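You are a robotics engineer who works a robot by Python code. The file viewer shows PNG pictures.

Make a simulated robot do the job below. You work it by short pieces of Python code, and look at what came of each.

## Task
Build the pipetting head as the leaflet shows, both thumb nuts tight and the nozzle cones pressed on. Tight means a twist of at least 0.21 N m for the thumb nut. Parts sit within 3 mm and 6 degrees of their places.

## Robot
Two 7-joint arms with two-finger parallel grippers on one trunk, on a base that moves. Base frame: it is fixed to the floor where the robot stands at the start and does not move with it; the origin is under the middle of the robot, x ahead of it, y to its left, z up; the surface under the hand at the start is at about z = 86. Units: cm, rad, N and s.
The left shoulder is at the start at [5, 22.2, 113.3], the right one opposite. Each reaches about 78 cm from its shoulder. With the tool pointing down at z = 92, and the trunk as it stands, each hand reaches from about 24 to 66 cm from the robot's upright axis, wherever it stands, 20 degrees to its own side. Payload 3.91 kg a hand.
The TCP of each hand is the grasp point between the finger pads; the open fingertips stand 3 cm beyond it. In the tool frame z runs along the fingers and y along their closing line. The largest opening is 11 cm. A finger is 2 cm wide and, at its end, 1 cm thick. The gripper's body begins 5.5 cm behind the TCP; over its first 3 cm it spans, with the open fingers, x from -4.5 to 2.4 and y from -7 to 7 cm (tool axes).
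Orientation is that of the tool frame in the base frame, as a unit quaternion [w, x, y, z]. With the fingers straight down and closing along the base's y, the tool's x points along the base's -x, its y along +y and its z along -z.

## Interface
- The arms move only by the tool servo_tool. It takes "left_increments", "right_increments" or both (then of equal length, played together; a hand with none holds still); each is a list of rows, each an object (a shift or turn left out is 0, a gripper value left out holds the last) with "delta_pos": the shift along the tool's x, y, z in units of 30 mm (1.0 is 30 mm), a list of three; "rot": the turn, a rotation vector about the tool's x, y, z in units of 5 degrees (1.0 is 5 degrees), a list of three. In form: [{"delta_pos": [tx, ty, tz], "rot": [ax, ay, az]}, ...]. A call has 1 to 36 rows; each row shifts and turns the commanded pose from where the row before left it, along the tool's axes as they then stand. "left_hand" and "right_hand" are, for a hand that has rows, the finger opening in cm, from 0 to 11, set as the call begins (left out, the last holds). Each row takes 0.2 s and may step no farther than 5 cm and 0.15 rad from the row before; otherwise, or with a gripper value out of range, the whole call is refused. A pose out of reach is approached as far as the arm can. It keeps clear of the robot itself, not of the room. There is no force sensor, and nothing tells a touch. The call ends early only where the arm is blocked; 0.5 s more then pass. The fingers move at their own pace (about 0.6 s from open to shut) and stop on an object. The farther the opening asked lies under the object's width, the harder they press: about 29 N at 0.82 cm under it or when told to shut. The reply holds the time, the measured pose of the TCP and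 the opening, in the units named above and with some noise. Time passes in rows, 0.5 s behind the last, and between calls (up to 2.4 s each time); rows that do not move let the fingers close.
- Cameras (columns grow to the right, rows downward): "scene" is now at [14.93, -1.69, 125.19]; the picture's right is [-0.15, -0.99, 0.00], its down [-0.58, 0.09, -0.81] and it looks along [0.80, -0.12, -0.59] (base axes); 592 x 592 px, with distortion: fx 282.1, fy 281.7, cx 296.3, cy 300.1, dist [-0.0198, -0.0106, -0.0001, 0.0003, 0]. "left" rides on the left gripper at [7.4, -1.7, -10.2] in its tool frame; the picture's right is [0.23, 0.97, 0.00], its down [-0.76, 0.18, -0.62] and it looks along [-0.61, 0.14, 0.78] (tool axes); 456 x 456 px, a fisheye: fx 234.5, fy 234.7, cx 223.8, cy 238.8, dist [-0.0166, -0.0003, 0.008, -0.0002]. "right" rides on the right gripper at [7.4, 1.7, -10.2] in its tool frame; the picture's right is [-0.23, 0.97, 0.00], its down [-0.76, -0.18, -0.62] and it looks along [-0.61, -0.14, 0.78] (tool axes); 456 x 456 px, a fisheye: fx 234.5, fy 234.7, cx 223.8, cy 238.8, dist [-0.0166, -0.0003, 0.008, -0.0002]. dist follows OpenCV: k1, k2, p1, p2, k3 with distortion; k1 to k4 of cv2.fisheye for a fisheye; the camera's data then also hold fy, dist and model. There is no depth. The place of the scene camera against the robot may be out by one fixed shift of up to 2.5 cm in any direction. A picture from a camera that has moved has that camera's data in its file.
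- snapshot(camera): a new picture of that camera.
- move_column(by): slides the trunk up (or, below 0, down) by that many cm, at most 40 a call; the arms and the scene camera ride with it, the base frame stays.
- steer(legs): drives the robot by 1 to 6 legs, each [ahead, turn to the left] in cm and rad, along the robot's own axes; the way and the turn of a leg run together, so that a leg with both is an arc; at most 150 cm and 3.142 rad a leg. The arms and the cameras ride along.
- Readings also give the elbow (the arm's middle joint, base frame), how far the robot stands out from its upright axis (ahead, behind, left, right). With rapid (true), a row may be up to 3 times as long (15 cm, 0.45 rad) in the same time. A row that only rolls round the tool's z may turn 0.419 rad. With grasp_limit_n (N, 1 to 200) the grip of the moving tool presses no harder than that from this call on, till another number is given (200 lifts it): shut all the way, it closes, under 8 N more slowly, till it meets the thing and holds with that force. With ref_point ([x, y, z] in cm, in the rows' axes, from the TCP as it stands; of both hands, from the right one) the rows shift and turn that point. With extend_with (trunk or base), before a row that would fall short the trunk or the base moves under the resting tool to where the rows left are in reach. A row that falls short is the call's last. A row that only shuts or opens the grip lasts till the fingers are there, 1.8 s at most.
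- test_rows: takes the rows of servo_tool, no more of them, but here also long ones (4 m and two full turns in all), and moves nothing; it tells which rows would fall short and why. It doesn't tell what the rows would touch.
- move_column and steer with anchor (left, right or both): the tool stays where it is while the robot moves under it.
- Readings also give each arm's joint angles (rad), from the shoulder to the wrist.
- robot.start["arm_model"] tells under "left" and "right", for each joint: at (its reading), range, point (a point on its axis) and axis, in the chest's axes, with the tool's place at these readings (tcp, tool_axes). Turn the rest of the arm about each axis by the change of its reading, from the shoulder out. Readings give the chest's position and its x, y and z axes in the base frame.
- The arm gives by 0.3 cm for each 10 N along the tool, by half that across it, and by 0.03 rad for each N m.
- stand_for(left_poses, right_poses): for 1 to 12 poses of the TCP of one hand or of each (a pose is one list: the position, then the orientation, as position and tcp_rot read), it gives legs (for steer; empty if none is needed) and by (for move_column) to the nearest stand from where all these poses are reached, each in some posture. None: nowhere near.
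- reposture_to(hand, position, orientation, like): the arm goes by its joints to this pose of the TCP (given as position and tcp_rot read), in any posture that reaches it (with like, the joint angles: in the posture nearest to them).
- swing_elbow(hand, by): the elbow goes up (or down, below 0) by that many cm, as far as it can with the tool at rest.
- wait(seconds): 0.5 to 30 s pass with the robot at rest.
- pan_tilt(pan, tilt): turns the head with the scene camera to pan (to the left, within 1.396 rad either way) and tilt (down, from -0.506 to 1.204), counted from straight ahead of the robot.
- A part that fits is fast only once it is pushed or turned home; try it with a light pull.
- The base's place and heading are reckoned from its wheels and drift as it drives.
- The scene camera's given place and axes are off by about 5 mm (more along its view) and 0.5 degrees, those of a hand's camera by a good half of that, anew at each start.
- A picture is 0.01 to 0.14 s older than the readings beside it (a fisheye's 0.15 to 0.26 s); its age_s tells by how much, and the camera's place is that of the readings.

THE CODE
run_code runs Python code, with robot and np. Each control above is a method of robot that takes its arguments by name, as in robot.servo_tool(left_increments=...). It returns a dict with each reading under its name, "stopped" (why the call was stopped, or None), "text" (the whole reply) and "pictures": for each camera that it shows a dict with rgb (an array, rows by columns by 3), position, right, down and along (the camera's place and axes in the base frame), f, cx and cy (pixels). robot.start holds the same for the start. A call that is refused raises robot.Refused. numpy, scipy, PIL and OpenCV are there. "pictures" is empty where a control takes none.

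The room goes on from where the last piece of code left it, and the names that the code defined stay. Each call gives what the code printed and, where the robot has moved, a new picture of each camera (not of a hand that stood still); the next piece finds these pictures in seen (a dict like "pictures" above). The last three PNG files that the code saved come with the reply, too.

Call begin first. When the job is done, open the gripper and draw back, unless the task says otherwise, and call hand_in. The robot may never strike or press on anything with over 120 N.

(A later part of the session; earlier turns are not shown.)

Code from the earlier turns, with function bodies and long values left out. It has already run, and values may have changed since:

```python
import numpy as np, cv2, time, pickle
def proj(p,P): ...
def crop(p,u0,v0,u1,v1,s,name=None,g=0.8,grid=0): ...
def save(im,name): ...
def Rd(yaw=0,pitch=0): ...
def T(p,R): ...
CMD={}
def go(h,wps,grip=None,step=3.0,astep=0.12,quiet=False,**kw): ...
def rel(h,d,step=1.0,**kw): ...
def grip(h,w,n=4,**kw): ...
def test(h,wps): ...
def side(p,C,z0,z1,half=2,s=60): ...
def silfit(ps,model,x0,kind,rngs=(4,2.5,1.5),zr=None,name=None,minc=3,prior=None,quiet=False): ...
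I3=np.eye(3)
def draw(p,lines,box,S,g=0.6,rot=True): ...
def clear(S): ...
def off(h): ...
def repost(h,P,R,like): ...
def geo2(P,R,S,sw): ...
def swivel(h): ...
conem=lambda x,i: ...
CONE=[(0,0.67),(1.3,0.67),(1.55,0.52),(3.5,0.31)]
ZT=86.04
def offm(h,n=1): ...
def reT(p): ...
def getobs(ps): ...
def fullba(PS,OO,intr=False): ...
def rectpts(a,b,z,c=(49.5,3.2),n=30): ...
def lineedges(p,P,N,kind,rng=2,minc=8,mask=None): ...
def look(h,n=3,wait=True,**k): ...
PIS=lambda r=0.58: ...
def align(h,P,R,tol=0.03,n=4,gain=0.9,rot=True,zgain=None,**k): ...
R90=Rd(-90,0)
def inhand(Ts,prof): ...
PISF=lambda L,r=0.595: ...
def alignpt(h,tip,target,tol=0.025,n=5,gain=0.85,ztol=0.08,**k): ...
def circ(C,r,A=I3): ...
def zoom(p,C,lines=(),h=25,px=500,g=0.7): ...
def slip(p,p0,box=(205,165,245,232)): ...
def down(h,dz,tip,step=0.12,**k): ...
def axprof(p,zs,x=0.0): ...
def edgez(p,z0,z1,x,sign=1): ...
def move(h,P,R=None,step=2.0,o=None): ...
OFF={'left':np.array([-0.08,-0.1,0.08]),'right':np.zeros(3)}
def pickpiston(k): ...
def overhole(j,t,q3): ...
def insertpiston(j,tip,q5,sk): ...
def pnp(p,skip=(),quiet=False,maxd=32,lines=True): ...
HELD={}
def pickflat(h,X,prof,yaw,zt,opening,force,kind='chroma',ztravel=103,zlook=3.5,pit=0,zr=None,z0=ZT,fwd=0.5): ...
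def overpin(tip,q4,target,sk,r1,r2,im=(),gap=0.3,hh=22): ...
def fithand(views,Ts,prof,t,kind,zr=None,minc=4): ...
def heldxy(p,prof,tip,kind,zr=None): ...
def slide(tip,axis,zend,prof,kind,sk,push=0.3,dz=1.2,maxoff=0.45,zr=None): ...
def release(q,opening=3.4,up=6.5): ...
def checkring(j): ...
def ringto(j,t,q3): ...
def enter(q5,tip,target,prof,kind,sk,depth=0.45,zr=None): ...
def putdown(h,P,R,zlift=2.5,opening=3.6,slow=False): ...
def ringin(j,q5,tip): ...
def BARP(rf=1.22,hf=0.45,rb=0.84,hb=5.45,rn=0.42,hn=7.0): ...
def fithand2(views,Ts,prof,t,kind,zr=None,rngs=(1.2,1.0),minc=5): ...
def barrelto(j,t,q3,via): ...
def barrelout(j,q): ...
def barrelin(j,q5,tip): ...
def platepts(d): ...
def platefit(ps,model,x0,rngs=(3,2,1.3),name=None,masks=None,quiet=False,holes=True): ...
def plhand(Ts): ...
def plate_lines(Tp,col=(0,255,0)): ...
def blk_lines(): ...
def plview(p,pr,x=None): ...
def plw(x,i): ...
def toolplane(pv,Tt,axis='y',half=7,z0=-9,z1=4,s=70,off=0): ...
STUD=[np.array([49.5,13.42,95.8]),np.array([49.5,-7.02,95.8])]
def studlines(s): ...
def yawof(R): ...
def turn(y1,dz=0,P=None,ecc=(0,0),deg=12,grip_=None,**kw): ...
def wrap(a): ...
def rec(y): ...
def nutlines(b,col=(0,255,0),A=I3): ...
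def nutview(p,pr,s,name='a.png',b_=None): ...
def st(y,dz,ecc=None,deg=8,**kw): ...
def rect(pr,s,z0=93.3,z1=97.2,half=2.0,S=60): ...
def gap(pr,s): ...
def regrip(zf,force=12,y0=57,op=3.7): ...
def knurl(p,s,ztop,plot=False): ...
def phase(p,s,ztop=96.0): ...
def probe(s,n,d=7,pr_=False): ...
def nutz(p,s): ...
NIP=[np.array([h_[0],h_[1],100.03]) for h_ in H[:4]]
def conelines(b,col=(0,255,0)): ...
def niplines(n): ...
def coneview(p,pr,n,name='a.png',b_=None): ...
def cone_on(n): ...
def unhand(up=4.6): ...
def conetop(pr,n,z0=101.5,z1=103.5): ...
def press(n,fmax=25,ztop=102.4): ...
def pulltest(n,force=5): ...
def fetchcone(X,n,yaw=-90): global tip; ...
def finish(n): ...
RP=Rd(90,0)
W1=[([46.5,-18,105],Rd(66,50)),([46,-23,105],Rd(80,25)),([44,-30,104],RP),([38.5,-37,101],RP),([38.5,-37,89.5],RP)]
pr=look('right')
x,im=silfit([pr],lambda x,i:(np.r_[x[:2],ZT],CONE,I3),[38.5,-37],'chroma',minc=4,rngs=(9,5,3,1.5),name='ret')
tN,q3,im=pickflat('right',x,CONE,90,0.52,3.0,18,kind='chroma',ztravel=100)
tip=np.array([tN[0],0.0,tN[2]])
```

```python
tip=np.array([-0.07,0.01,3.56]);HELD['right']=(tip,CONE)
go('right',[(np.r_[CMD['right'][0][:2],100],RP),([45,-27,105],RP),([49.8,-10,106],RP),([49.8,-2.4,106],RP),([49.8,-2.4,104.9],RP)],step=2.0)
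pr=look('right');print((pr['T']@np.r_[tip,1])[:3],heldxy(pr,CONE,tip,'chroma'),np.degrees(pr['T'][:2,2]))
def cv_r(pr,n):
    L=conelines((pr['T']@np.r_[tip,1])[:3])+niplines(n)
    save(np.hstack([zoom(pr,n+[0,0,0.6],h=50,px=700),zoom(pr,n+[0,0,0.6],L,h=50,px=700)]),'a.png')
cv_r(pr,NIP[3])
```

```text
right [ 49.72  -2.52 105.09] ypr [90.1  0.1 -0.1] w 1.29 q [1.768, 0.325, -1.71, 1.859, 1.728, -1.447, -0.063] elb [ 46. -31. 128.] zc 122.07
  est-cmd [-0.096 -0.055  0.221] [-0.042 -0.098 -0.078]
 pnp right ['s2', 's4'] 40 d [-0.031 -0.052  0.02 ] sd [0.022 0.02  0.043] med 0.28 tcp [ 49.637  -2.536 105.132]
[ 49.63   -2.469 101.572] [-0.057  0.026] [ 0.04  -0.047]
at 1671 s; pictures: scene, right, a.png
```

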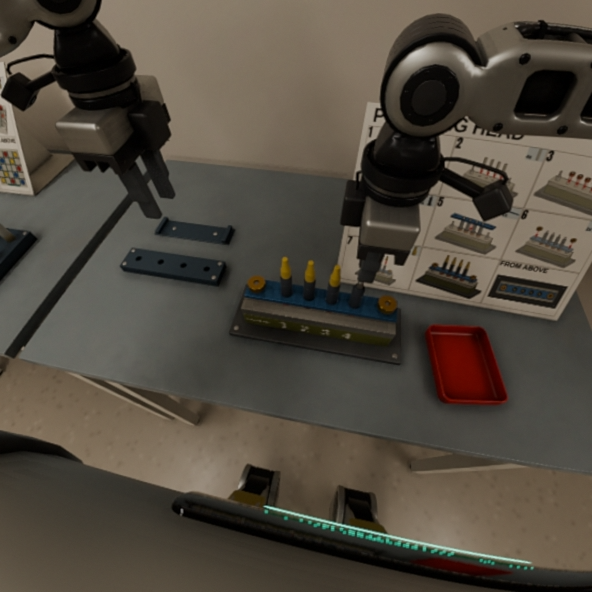

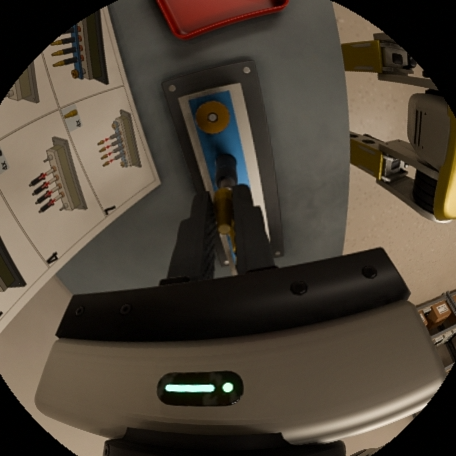

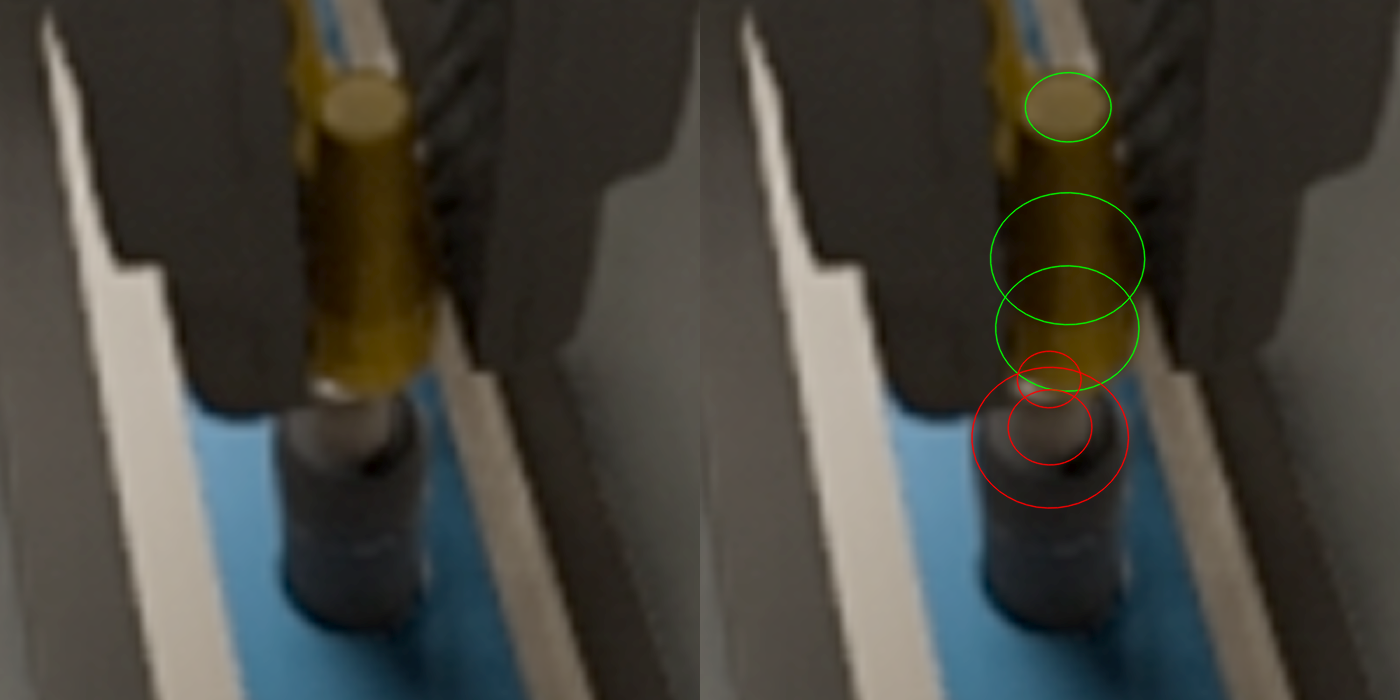

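```python
n=NIP[3]
p=alignpt('right',tip,n+[0,0,0.35],tol=0.05,ztol=0.14,gain=0.7,n=5)
o0=p['T'][2,3]-CMD['right'][0][2];print('free z offset',round(o0,3))
p=down('right',0.6,tip,step=0.15)
if p['T'][2,3]-CMD['right'][0][2]<o0+0.2:
    for i in range(7):
        p=down('right',0.2,tip);print('     held',heldxy(p,CONE,tip,'chroma').round(3))
        if p['T'][2,3]-CMD['right'][0][2]>o0+0.25: print('contact');break
cv_r(p,n)
```

```text
e [-0.128  0.262 -1.199] tilt [ 0.03 -0.03] pnp d [-0.03 -0.06  0.02]
  e [-0.123  0.121 -0.273] tilt [ 0.04 -0.09] pnp d [-0.06 -0.08  0.02]
  e [-0.008  0.046 -0.061] tilt [ 0.05 -0.04] pnp d [-0.08 -0.07 -0.01]
free z offset 0.131
  tip [49.595 -2.195 99.808] tcp-cmd [-0.022 -0.13   0.098] tilt [ 0.05 -0.06] w 1.29
  tip [49.616 -2.273 99.663] tcp-cmd [-0.001 -0.206  0.153] tilt [ 0.03 -0.08] w 1.29
     held [0.051 0.038]
  tip [49.503 -2.306 99.459] tcp-cmd [-0.116 -0.24   0.149] tilt [ 0.06 -0.06] w 1.29
     held [ 0.045 -0.005]
  tip [49.534 -2.318 99.302] tcp-cmd [-0.083 -0.254  0.192] tilt [ 0.04 -0.03] w 1.29
     held [ 0.07  -0.036]
  tip [49.531 -2.296 99.086] tcp-cmd [-0.084 -0.23   0.176] tilt [ 0.01 -0.07] w 1.29
     held [ 0.078 -0.025]
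  tip [49.572 -2.201 99.085] tcp-cmd [-0.047 -0.14   0.375] tilt [0.07 0.02] w 1.29
     held [ 0.08  -0.035]
  tip [49.58  -2.152 99.089] tcp-cmd [-0.046 -0.095  0.579] tilt [0.19 0.07] w 1.29
     held [ 0.082 -0.03 ]
contact
at 1683 s; pictures: scene, right, a.png
```

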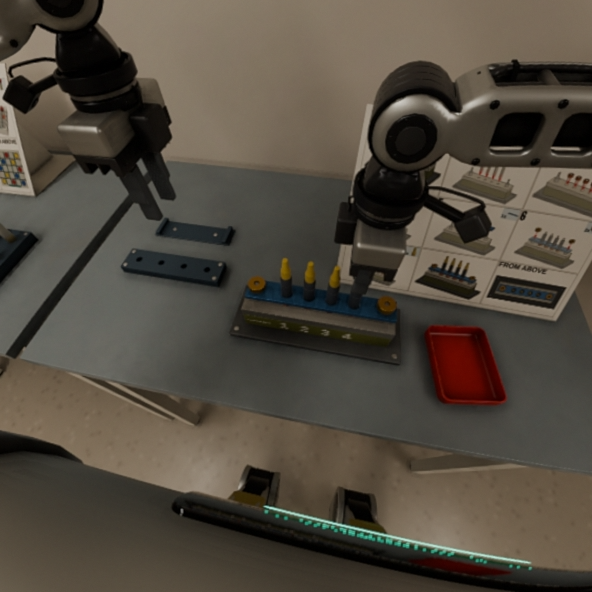

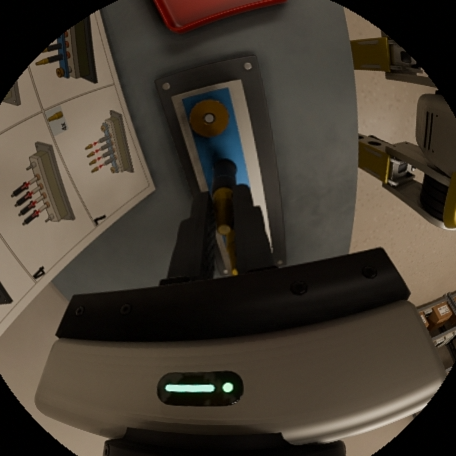

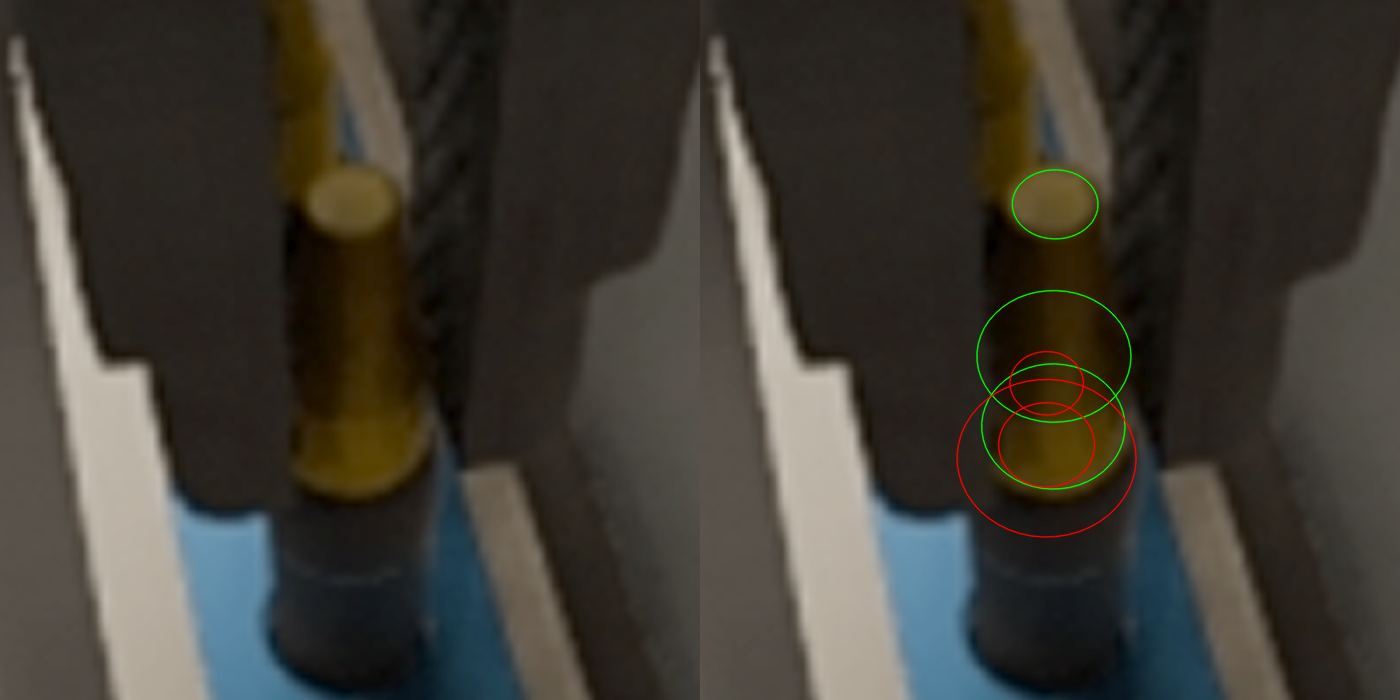

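```python
rel('right',[0,0,0.4],step=0.2,quiet=True);grip('right',3.0,n=4);HELD['right']=None
rel('right',[0,0,5],step=0.8,quiet=True)
W=[([48.5,-14,107.5],RP),([46.5,-19,106],Rd(78,28)),([46.5,-18.5,104.5],Rd(66,52)),([46,-17.5,103.2],Rd(60,64))]
r=test('right',W)
if 'every row' in r['text']:
    go('right',W[:1],step=2.0,quiet=True);go('right',W[1:],step=1.5,astep=0.08,grip=11)
pr=look('right');print([conetop(pr,n) for n in NIP])
uv=proj(pr,[49.5,2,99])[0];b=np.round(np.r_[uv-[55,45],uv+[65,55]])
save(draw(pr,[],b,10),'a.png')
```

```text
width 2.99
every row is in reach
right [ 46.01 -17.61 103.28] ypr [ 60.2 -64.3  -0.2] w 11.0 q [1.33, 1.567, -1.815, 2.423, 1.895, -0.185, -0.756] elb [ 19. -53. 121.] zc 122.05
  est-cmd [-0.    -0.192  0.086] [ 0.114 -0.283 -0.1  ]
 pnp right ['s2', 's4'] 52 d [-0.007  0.024 -0.106] sd [0.019 0.023 0.048] med 0.33 tcp [ 45.949 -17.667 103.19 ]
[np.float64(102.41), np.float64(102.41), np.float64(102.464), np.float64(102.469)]
at 1692 s; pictures: scene, right, a.png
```

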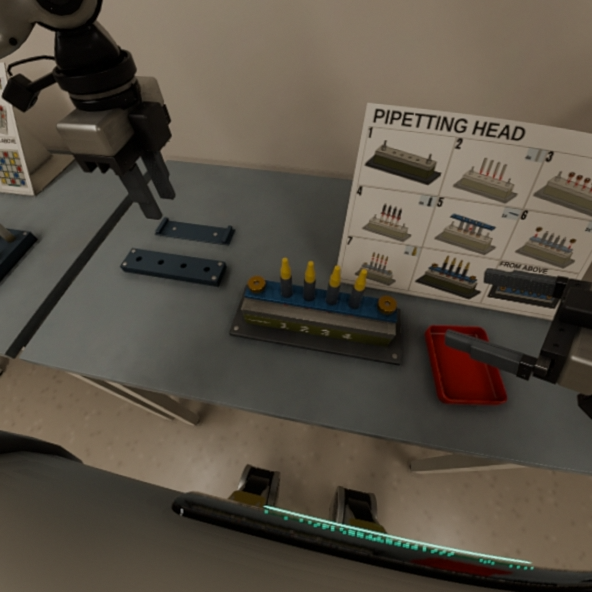

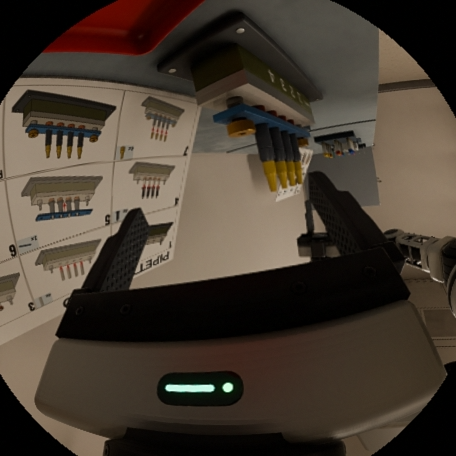

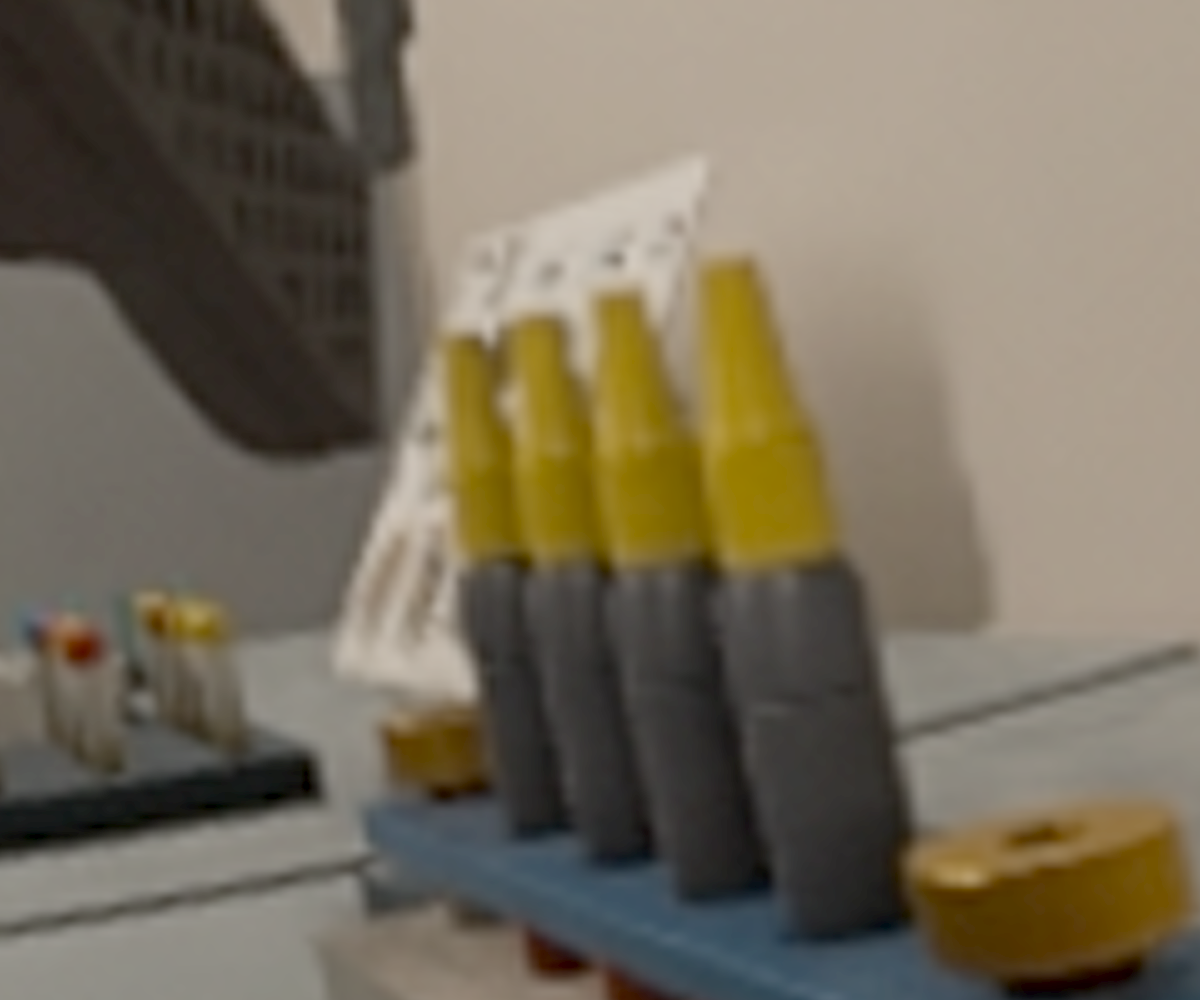

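```python
go('left',[([50,10,108.5],R90),([49.6,-2.1,108],R90),([49.6,-2.1,106.8],R90)],step=2.0,quiet=True)
n=NIP[3]
p,pr,im=press(n,fmax=30)
ims=pulltest(n,force=6)
grip('left',3.0,n=4,grasp_limit_n=14);rel('left',[0,0,4.5],step=0.8,quiet=True)
pr2=look('right',quiet=True);print('tops at end',[conetop(pr2,m) for m in NIP])
save(np.hstack([side(pr,n,97.5,103.5,s=100),ims[0],ims[-1],side(pr2,n,97.5,103.5,s=100)]),'a.png')
```

```text
width 0.0
  e [ 0.065 -0.022 -0.783] tilt [ 0.28 -0.17] pnp d [-0.11 -0.    0.  ]
  e [-0.052 -0.047 -0.308] tilt [ 0.25 -0.18] pnp d [-0.02 -0.   -0.07]
  e [-0.061  0.082 -0.095] tilt [ 0.3  -0.17] pnp d [-0.1  -0.   -0.02]
  e [-0.065  0.082 -0.105] tilt [ 0.3  -0.17] pnp d [-0.09 -0.   -0.01]
  e [ 0.022 -0.1   -0.006] tilt [ 0.24 -0.12] pnp d [-0.03 -0.    0.  ]
  tip [ 49.417  -2.19  102.763] tcp-cmd [-0.108 -0.149  0.068] tilt [ 0.27 -0.15] w 0.0
  tips [ 49.417  -2.123 102.589] N 0.9 top 102.177 w 0.0 tilt [ 0.28 -0.14]
  tips [ 49.409  -2.158 102.586] N 7.4 top 102.143 w 0.0 tilt [ 0.31 -0.24]
  tips [ 49.406  -2.163 102.587] N 14.1 top 102.347 w 0.0 tilt [ 0.38 -0.24]
  tips [ 49.434  -2.26  102.547] N 19.4 top 102.062 w 0.0 tilt [ 0.51 -0.31]
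  tips [ 49.448  -2.265 102.543] N 26.0 top 102.115 w 0.0 tilt [ 0.57 -0.39]
  tips [ 49.409  -2.3   102.517] N 31.8 top 102.058 w 0.0 tilt [ 0.76 -0.46]
  after: top 102.468
width 2.8
  e [ 0.209 -0.156 -0.634] tilt [ 0.28 -0.09] pnp d [-0.01  0.06 -0.01]
  e [-0.032 -0.048 -0.157] tilt [ 0.33 -0.16] pnp d [-0.08  0.07 -0.08]
  e [ 0.06   0.197 -0.093] tilt [ 0.26 -0.2 ] pnp d [-0.08 -0.   -0.03]
  e [0.083 0.004 0.049] tilt [ 0.32 -0.17] pnp d [-0.07 -0.   -0.02]
  e [-0.016  0.028 -0.064] tilt [ 0.34 -0.22] pnp d [-0.11 -0.   -0.  ]
width 1.32
  cmd up 0.2 tcp up 0.044 w 1.32 top 102.333
  cmd up 0.4 tcp up 0.124 w 1.32 top 102.468
  cmd up 0.6 tcp up 0.625 w 1.32 top 102.707
width 3.03
tops at end [np.float64(102.367), np.float64(102.388), np.float64(102.455), np.float64(102.445)]
at 1730 s; pictures: scene, left, a.png
```

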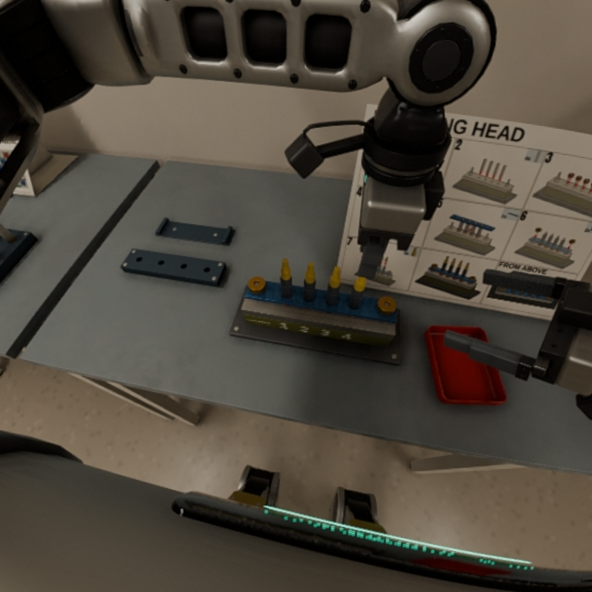

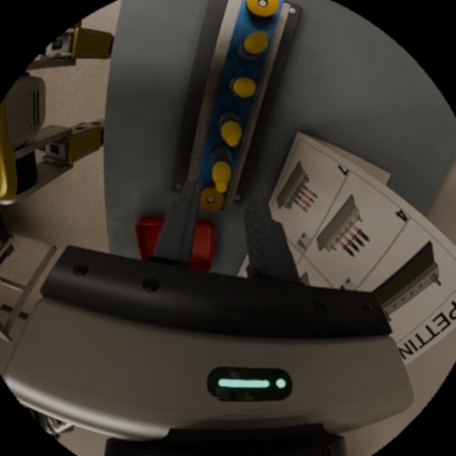

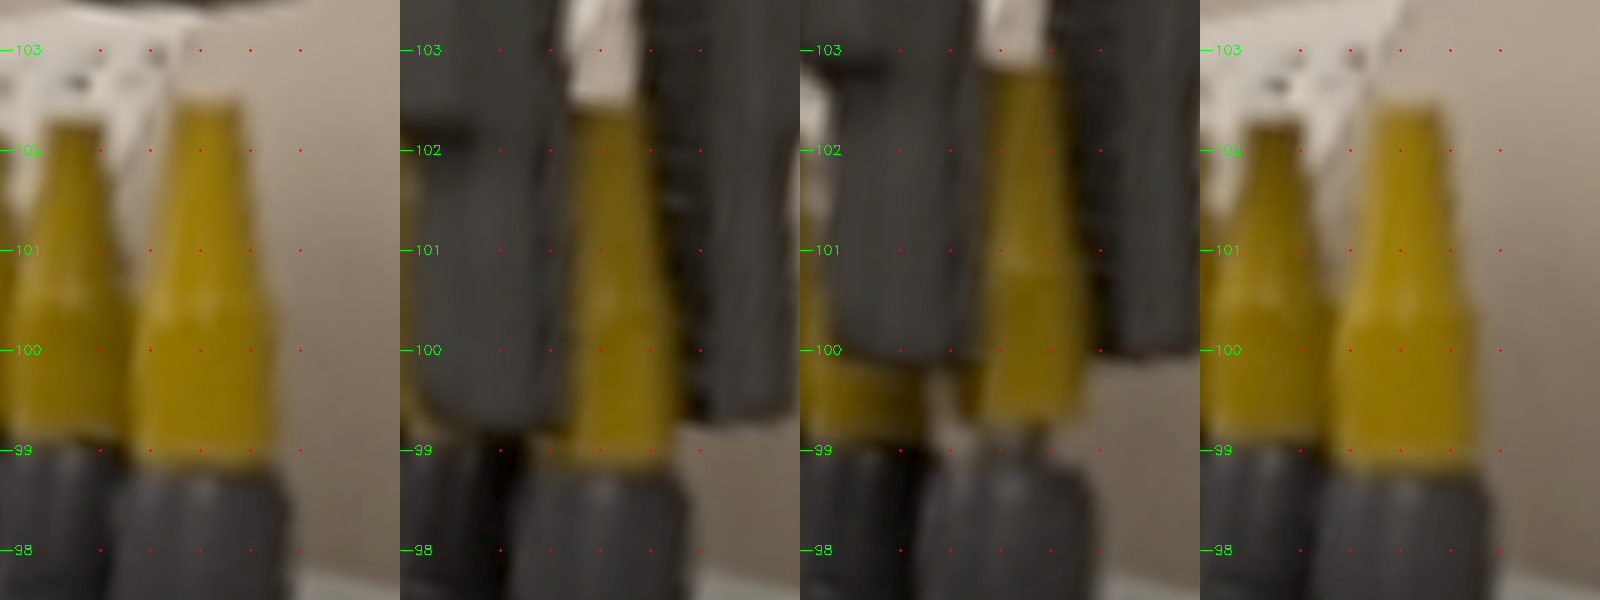

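```python
p,pr,im=press(n,fmax=24)
ims=pulltest(n,force=3)
grip('left',3.0,n=4,grasp_limit_n=14);rel('left',[0,0,4.2],step=0.8,quiet=True)
pr2=look('right',quiet=True);print('tops at end',[conetop(pr2,m) for m in NIP])
save(np.hstack(ims+[side(pr2,n,97.5,103.5,s=100)]),'a.png')
```

```text
width 0.0
  e [-0.188 -0.037 -1.452] tilt [ 0.29 -0.18] pnp d [-0.07 -0.   -0.02]
  e [-0.016  0.029 -0.512] tilt [ 0.25 -0.19] pnp d [-0.01 -0.   -0.01]
  e [-0.021  0.031 -0.259] tilt [ 0.31 -0.18] pnp d [-0.09 -0.    0.04]
  e [ 0.029  0.031 -0.001] tilt [ 0.27 -0.17] pnp d [-0.08 -0.    0.03]
  tip [ 49.478  -2.219 102.667] tcp-cmd [-0.136 -0.224  0.156] tilt [ 0.27 -0.19] w 0.0
  tips [ 49.437  -2.103 102.586] N 4.0 top 102.203 w 0.0 tilt [ 0.37 -0.21]
  tips [ 49.444  -2.188 102.577] N 10.3 top 102.184 w 0.0 tilt [ 0.45 -0.3 ]
  tips [ 49.411  -2.242 102.562] N 16.5 top 102.131 w 0.0 tilt [ 0.53 -0.31]
  tips [ 49.459  -2.253 102.544] N 22.6 top 102.044 w 0.0 tilt [ 0.66 -0.41]
  after: top 102.469
width 2.76
  e [ 0.211 -0.024 -0.595] tilt [ 0.35 -0.13] pnp d [-0.07  0.07 -0.01]
  e [-0.055 -0.162 -0.189] tilt [ 0.3  -0.09] pnp d [-0.08  0.07 -0.04]
  e [ 0.019  0.072 -0.11 ] tilt [ 0.31 -0.15] pnp d [-0.08  0.07 -0.02]
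  e [-0.085  0.143  0.075] tilt [ 0.31 -0.19] pnp d [-0.05 -0.   -0.01]
  e [-0.051 -0.081 -0.057] tilt [ 0.3 -0.2] pnp d [-0.04 -0.   -0.05]
  e [0.049 0.017 0.054] tilt [ 0.37 -0.11] pnp d [-0.1  -0.   -0.03]
width 1.38
  cmd up 0.2 tcp up 0.154 w 1.38 top 102.361
  cmd up 0.4 tcp up 0.32 w 1.38 top 102.368
  cmd up 0.6 tcp up 0.638 w 1.34 top 102.337
width 2.96
tops at end [np.float64(102.372), np.float64(102.434), np.float64(102.462), np.float64(102.463)]
at 1764 s; pictures: scene, a.png
```

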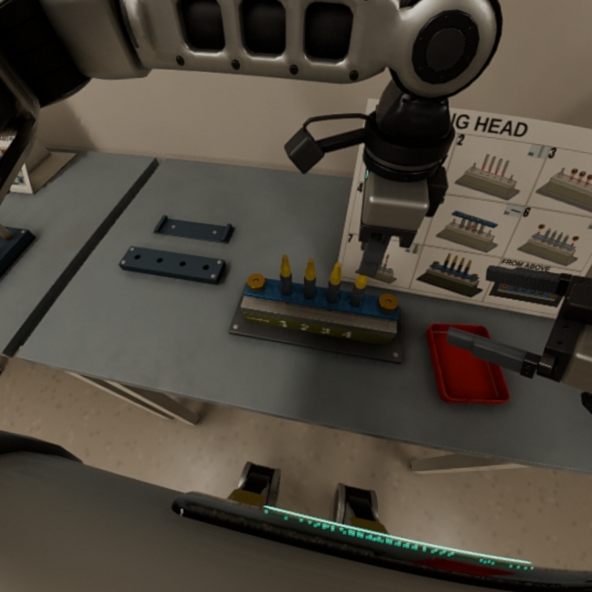

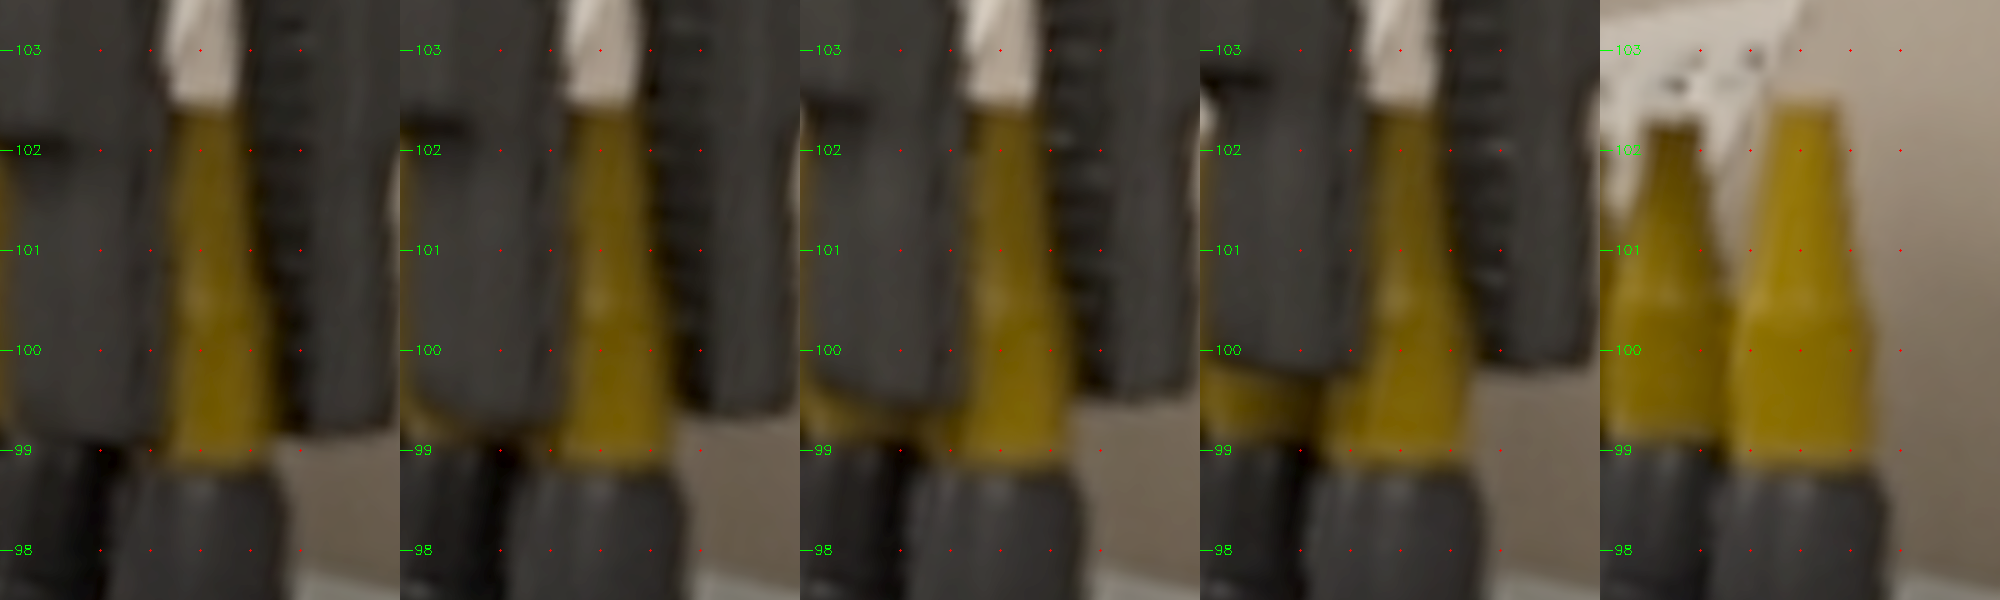

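```python
for k in (3,2,1,0):
    print('cone',k+1)
    z=max(CMD['left'][0][2],106.8)
    off=look('left',quiet=True)['T'][:3,3]-CMD['left'][0]
    go('left',[(np.r_[CMD['left'][0][:2],z],None),(np.r_[NIP[k][:2]-off[:2],z],None),(np.r_[NIP[k][:2]-off[:2],106.3-off[2]],None)],step=0.8,quiet=True)
    p,pr,im=press(NIP[k],fmax=22)
rel('left',[0,0,3],step=1.0,quiet=True)
pr2=look('right',quiet=True);print('tops at end',[conetop(pr2,m) for m in NIP])
```

```text
cone 4
width 0.01
  e [-0.078  0.033 -0.377] tilt [ 0.33 -0.22] pnp d [-0.07 -0.    0.01]
  e [ 0.039 -0.047 -0.163] tilt [ 0.31 -0.21] pnp d [-0.03 -0.    0.02]
  e [-0.075  0.038  0.016] tilt [ 0.32 -0.21] pnp d [-0.07 -0.   -0.02]
  e [ 0.03   0.043 -0.082] tilt [ 0.36 -0.21] pnp d [-0.1  -0.    0.01]
  tip [ 49.441  -2.092 102.768] tcp-cmd [-0.132 -0.008  0.279] tilt [ 0.31 -0.19] w 0.01
  tips [ 49.281  -2.11  102.589] N 0.7 top 102.166 w 0.01 tilt [ 0.37 -0.13]
  tips [ 49.39   -2.153 102.562] N 6.5 top 102.131 w 0.01 tilt [ 0.4  -0.24]
  tips [ 49.436  -2.282 102.561] N 13.1 top 102.135 w 0.01 tilt [ 0.46 -0.26]
  tips [ 49.44   -2.271 102.558] N 19.7 top 102.095 w 0.01 tilt [ 0.57 -0.42]
  after: top 102.475
cone 3
width 0.01
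  e [ 0.1    0.001 -0.395] tilt [ 0.37 -0.24] pnp d [-0.12  0.06  0.02]
  e [-0.103 -0.025 -0.195] tilt [ 0.34 -0.19] pnp d [-0.07  0.01 -0.04]
  e [-0.021  0.075  0.012] tilt [ 0.34 -0.24] pnp d [-0.07  0.03  0.01]
  e [-0.001 -0.012 -0.024] tilt [ 0.33 -0.23] pnp d [-0.06  0.07 -0.05]
  tip [ 49.561   1.48  102.7  ] tcp-cmd [-0.213 -0.064  0.288] tilt [ 0.34 -0.24] w 0.01
  tips [ 49.548   1.434 102.578] N 2.6 top 102.162 w 0.01 tilt [ 0.32 -0.24]
  tips [ 49.566   1.4   102.576] N 9.2 top 102.075 w 0.01 tilt [ 0.42 -0.27]
  tips [ 49.501   1.362 102.561] N 15.4 top 102.071 w 0.01 tilt [ 0.52 -0.36]
  tips [ 49.521   1.305 102.553] N 21.8 top 102.072 w 0.01 tilt [ 0.57 -0.38]
  after: top 102.473
cone 2
width 0.01
  e [ 0.088  0.094 -0.663] tilt [ 0.35 -0.21] pnp d [-0.04  0.06  0.03]
  e [ 0.041  0.102 -0.14 ] tilt [ 0.29 -0.2 ] pnp d [-0.02  0.03 -0.  ]
  e [-0.134 -0.036 -0.052] tilt [ 0.36 -0.22] pnp d [-0.06  0.03 -0.07]
  e [-0.028 -0.013 -0.035] tilt [ 0.35 -0.18] pnp d [-0.05  0.06 -0.01]
  tip [ 49.574   4.93  102.694] tcp-cmd [-0.056 -0.155  0.225] tilt [ 0.26 -0.22] w 0.01
  tips [ 49.533   4.992 102.566] N 2.4 top 102.072 w 0.01 tilt [ 0.38 -0.22]
  tips [ 49.531   4.94  102.549] N 8.5 top 102.08 w 0.01 tilt [ 0.48 -0.28]
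  tips [ 49.461   4.974 102.574] N 16.0 top 102.105 w 0.01 tilt [ 0.65 -0.42]
  tips [ 49.433   4.881 102.552] N 21.9 top 102.109 w 0.01 tilt [ 0.75 -0.4 ]
  after: top 102.391
cone 1
width 0.01
  e [-0.078  0.042 -0.519] tilt [ 0.35 -0.23] pnp d [-0.    0.02 -0.06]
  e [-0.011  0.056 -0.121] tilt [ 0.38 -0.23] pnp d [-0.09  0.01  0.  ]
  tip [ 49.531   8.552 102.731] tcp-cmd [-0.162 -0.181  0.131] tilt [ 0.33 -0.23] w 0.01
  tips [ 49.531   8.542 102.56 ] N 1.0 top 102.12 w 0.01 tilt [ 0.35 -0.2 ]
  tips [ 49.533   8.567 102.532] N 6.7 top 102.337 w 0.01 tilt [ 0.49 -0.27]
  tips [ 49.584   8.491 102.53 ] N 13.3 top 102.459 w 0.01 tilt [ 0.53 -0.38]
  tips [ 49.591   8.496 102.546] N 20.5 top 102.373 w 0.01 tilt [ 0.56 -0.38]
  after: top 102.395
tops at end [np.float64(102.398), np.float64(102.402), np.float64(102.487), np.float64(102.476)]
at 1822 s; pictures: scene, left
```

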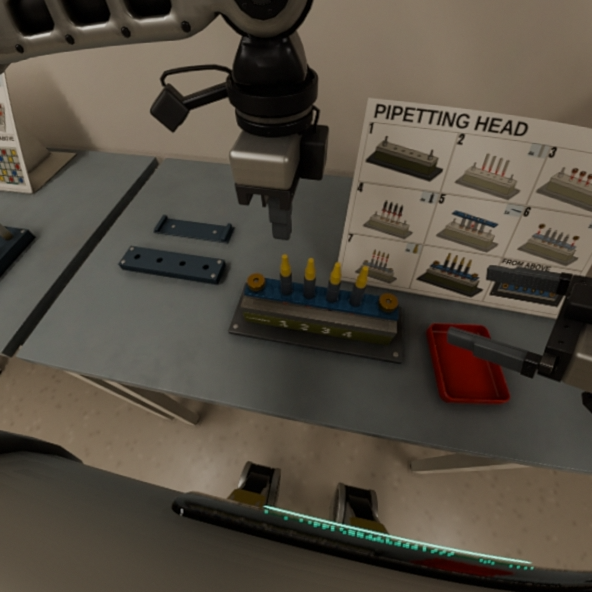

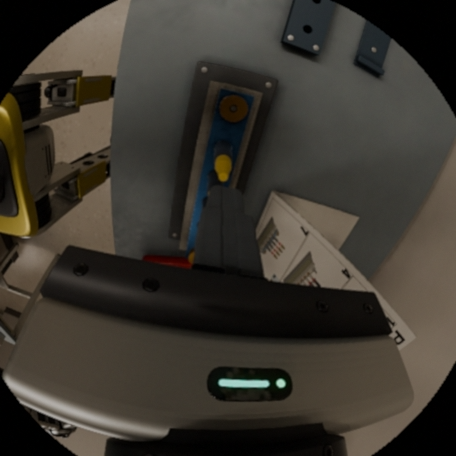

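```python
go('left',[([49.6,6,111],R90)],step=1.5,quiet=True,grip=11,grasp_limit_n=200)
p=look('left')
L=plate_lines(T([49.5,3.2,94.38],I3))[:1]+[(circ([m[0],m[1],102.45],0.33),(255,0,0)) for m in NIP]+[(circ([s[0],s[1],96.05],1.37),(255,0,0)) for s in STUD]
box=np.array([165,40,295,250]);save(np.hstack([draw(p,[],box,4.5),draw(p,L,box,4.5)]),'a.png')
WL=[([46,28,112],R90)];WR=[([46.5,-22,106],Rd(70,45)),([44,-30,108],Rd(85,12))]
if 'every row' in test('left',WL)['text']: go('left',WL,step=2.0)
if 'every row' in test('right',WR)['text']: go('right',WR,step=1.5,astep=0.08)
robot.wait(seconds=3)
scn=robot.snapshot(camera='scene')['pictures']['scene']
save(crop(scn['rgb'],215,235,425,375,8,g=0.7),'b.png')
```

```text
pnp left [] 55 d [-0.068  0.048 -0.046] sd [0.031 0.028 0.053] med 0.25 tcp [ 49.34    5.876 111.045]
every row is in reach
left [ 45.72  27.8  112.  ] ypr [-89.9  -0.1   0.2] w 10.99 q [1.819, 1.297, -1.48, 2.199, 1.822, -1.789, -0.628] elb [ 27.  49. 124.] zc 121.52
  est-cmd [-0.296 -0.12   0.015] [-0.192 -0.29   0.171]
every row is in reach
right [ 43.81 -30.21 108.1 ] ypr [ 84.9 -12.4  -0.1] w 11.0 q [1.621, 1.494, -1.426, 2.257, 1.841, -1.553, -0.705] elb [ 22. -53. 122.] zc 121.52
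  est-cmd [-0.215 -0.216  0.062] [ 0.475 -0.056 -0.115]
at 1833 s; pictures: scene, right, left, a.png, b.png
```

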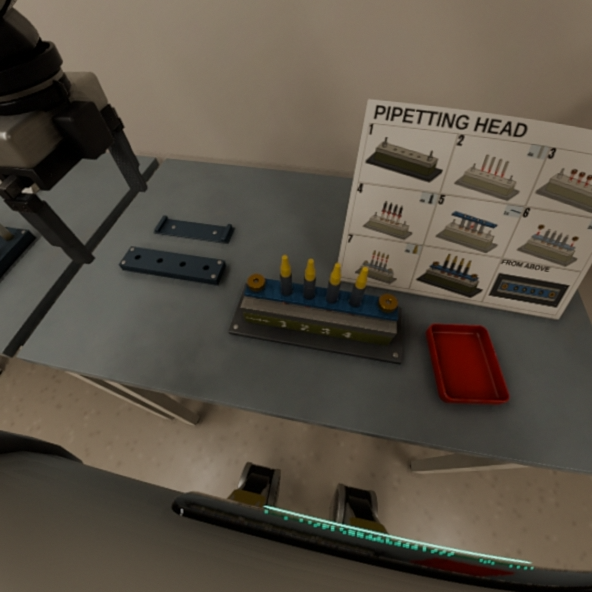

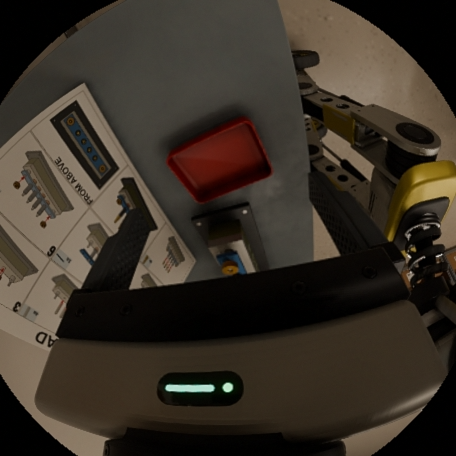

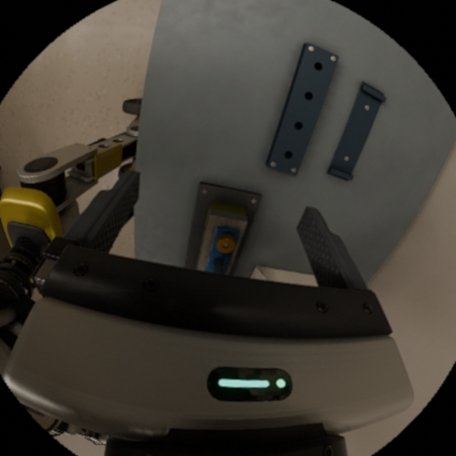

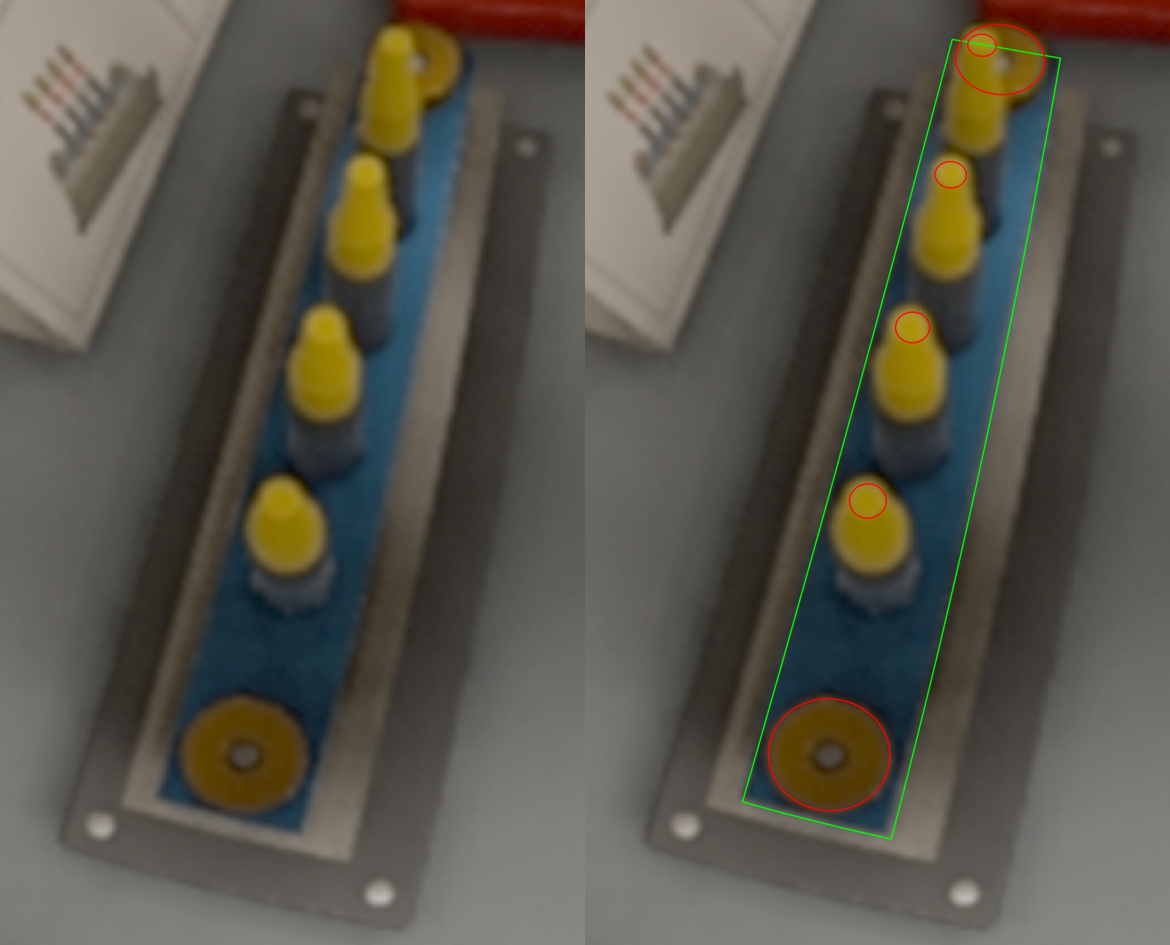

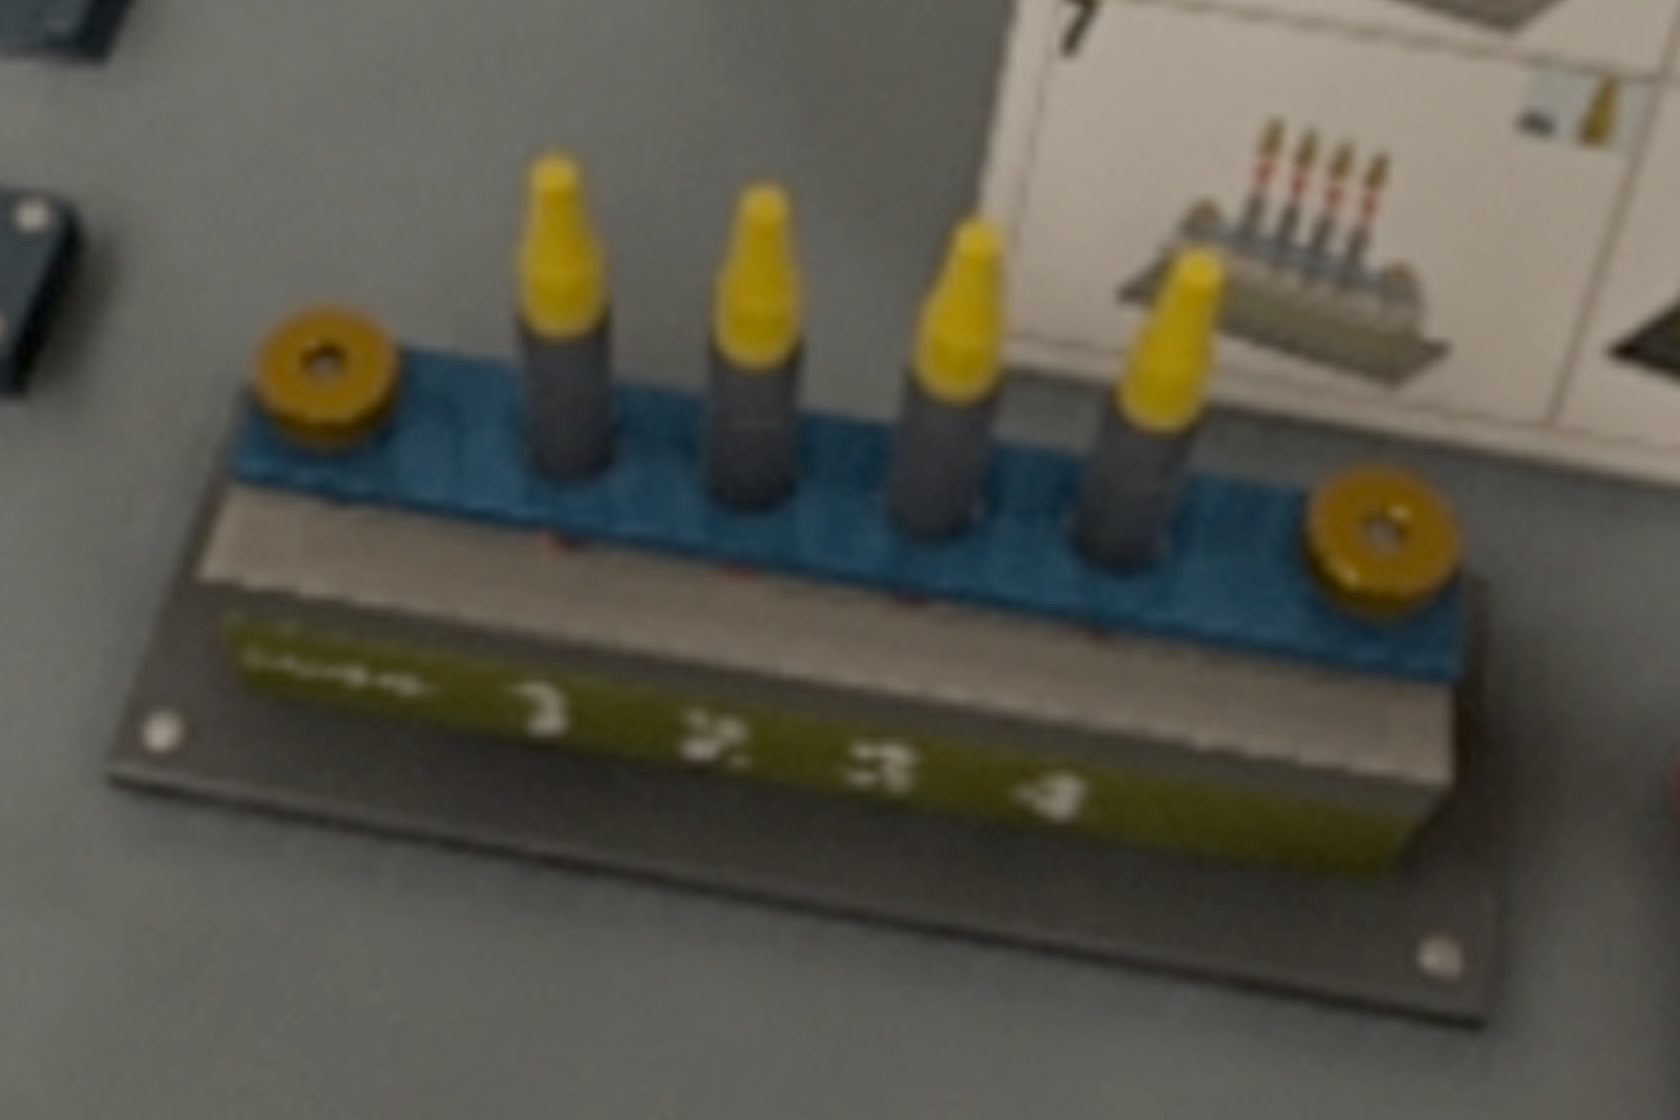

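Request:
hand_in()

```text
Handed in.
```

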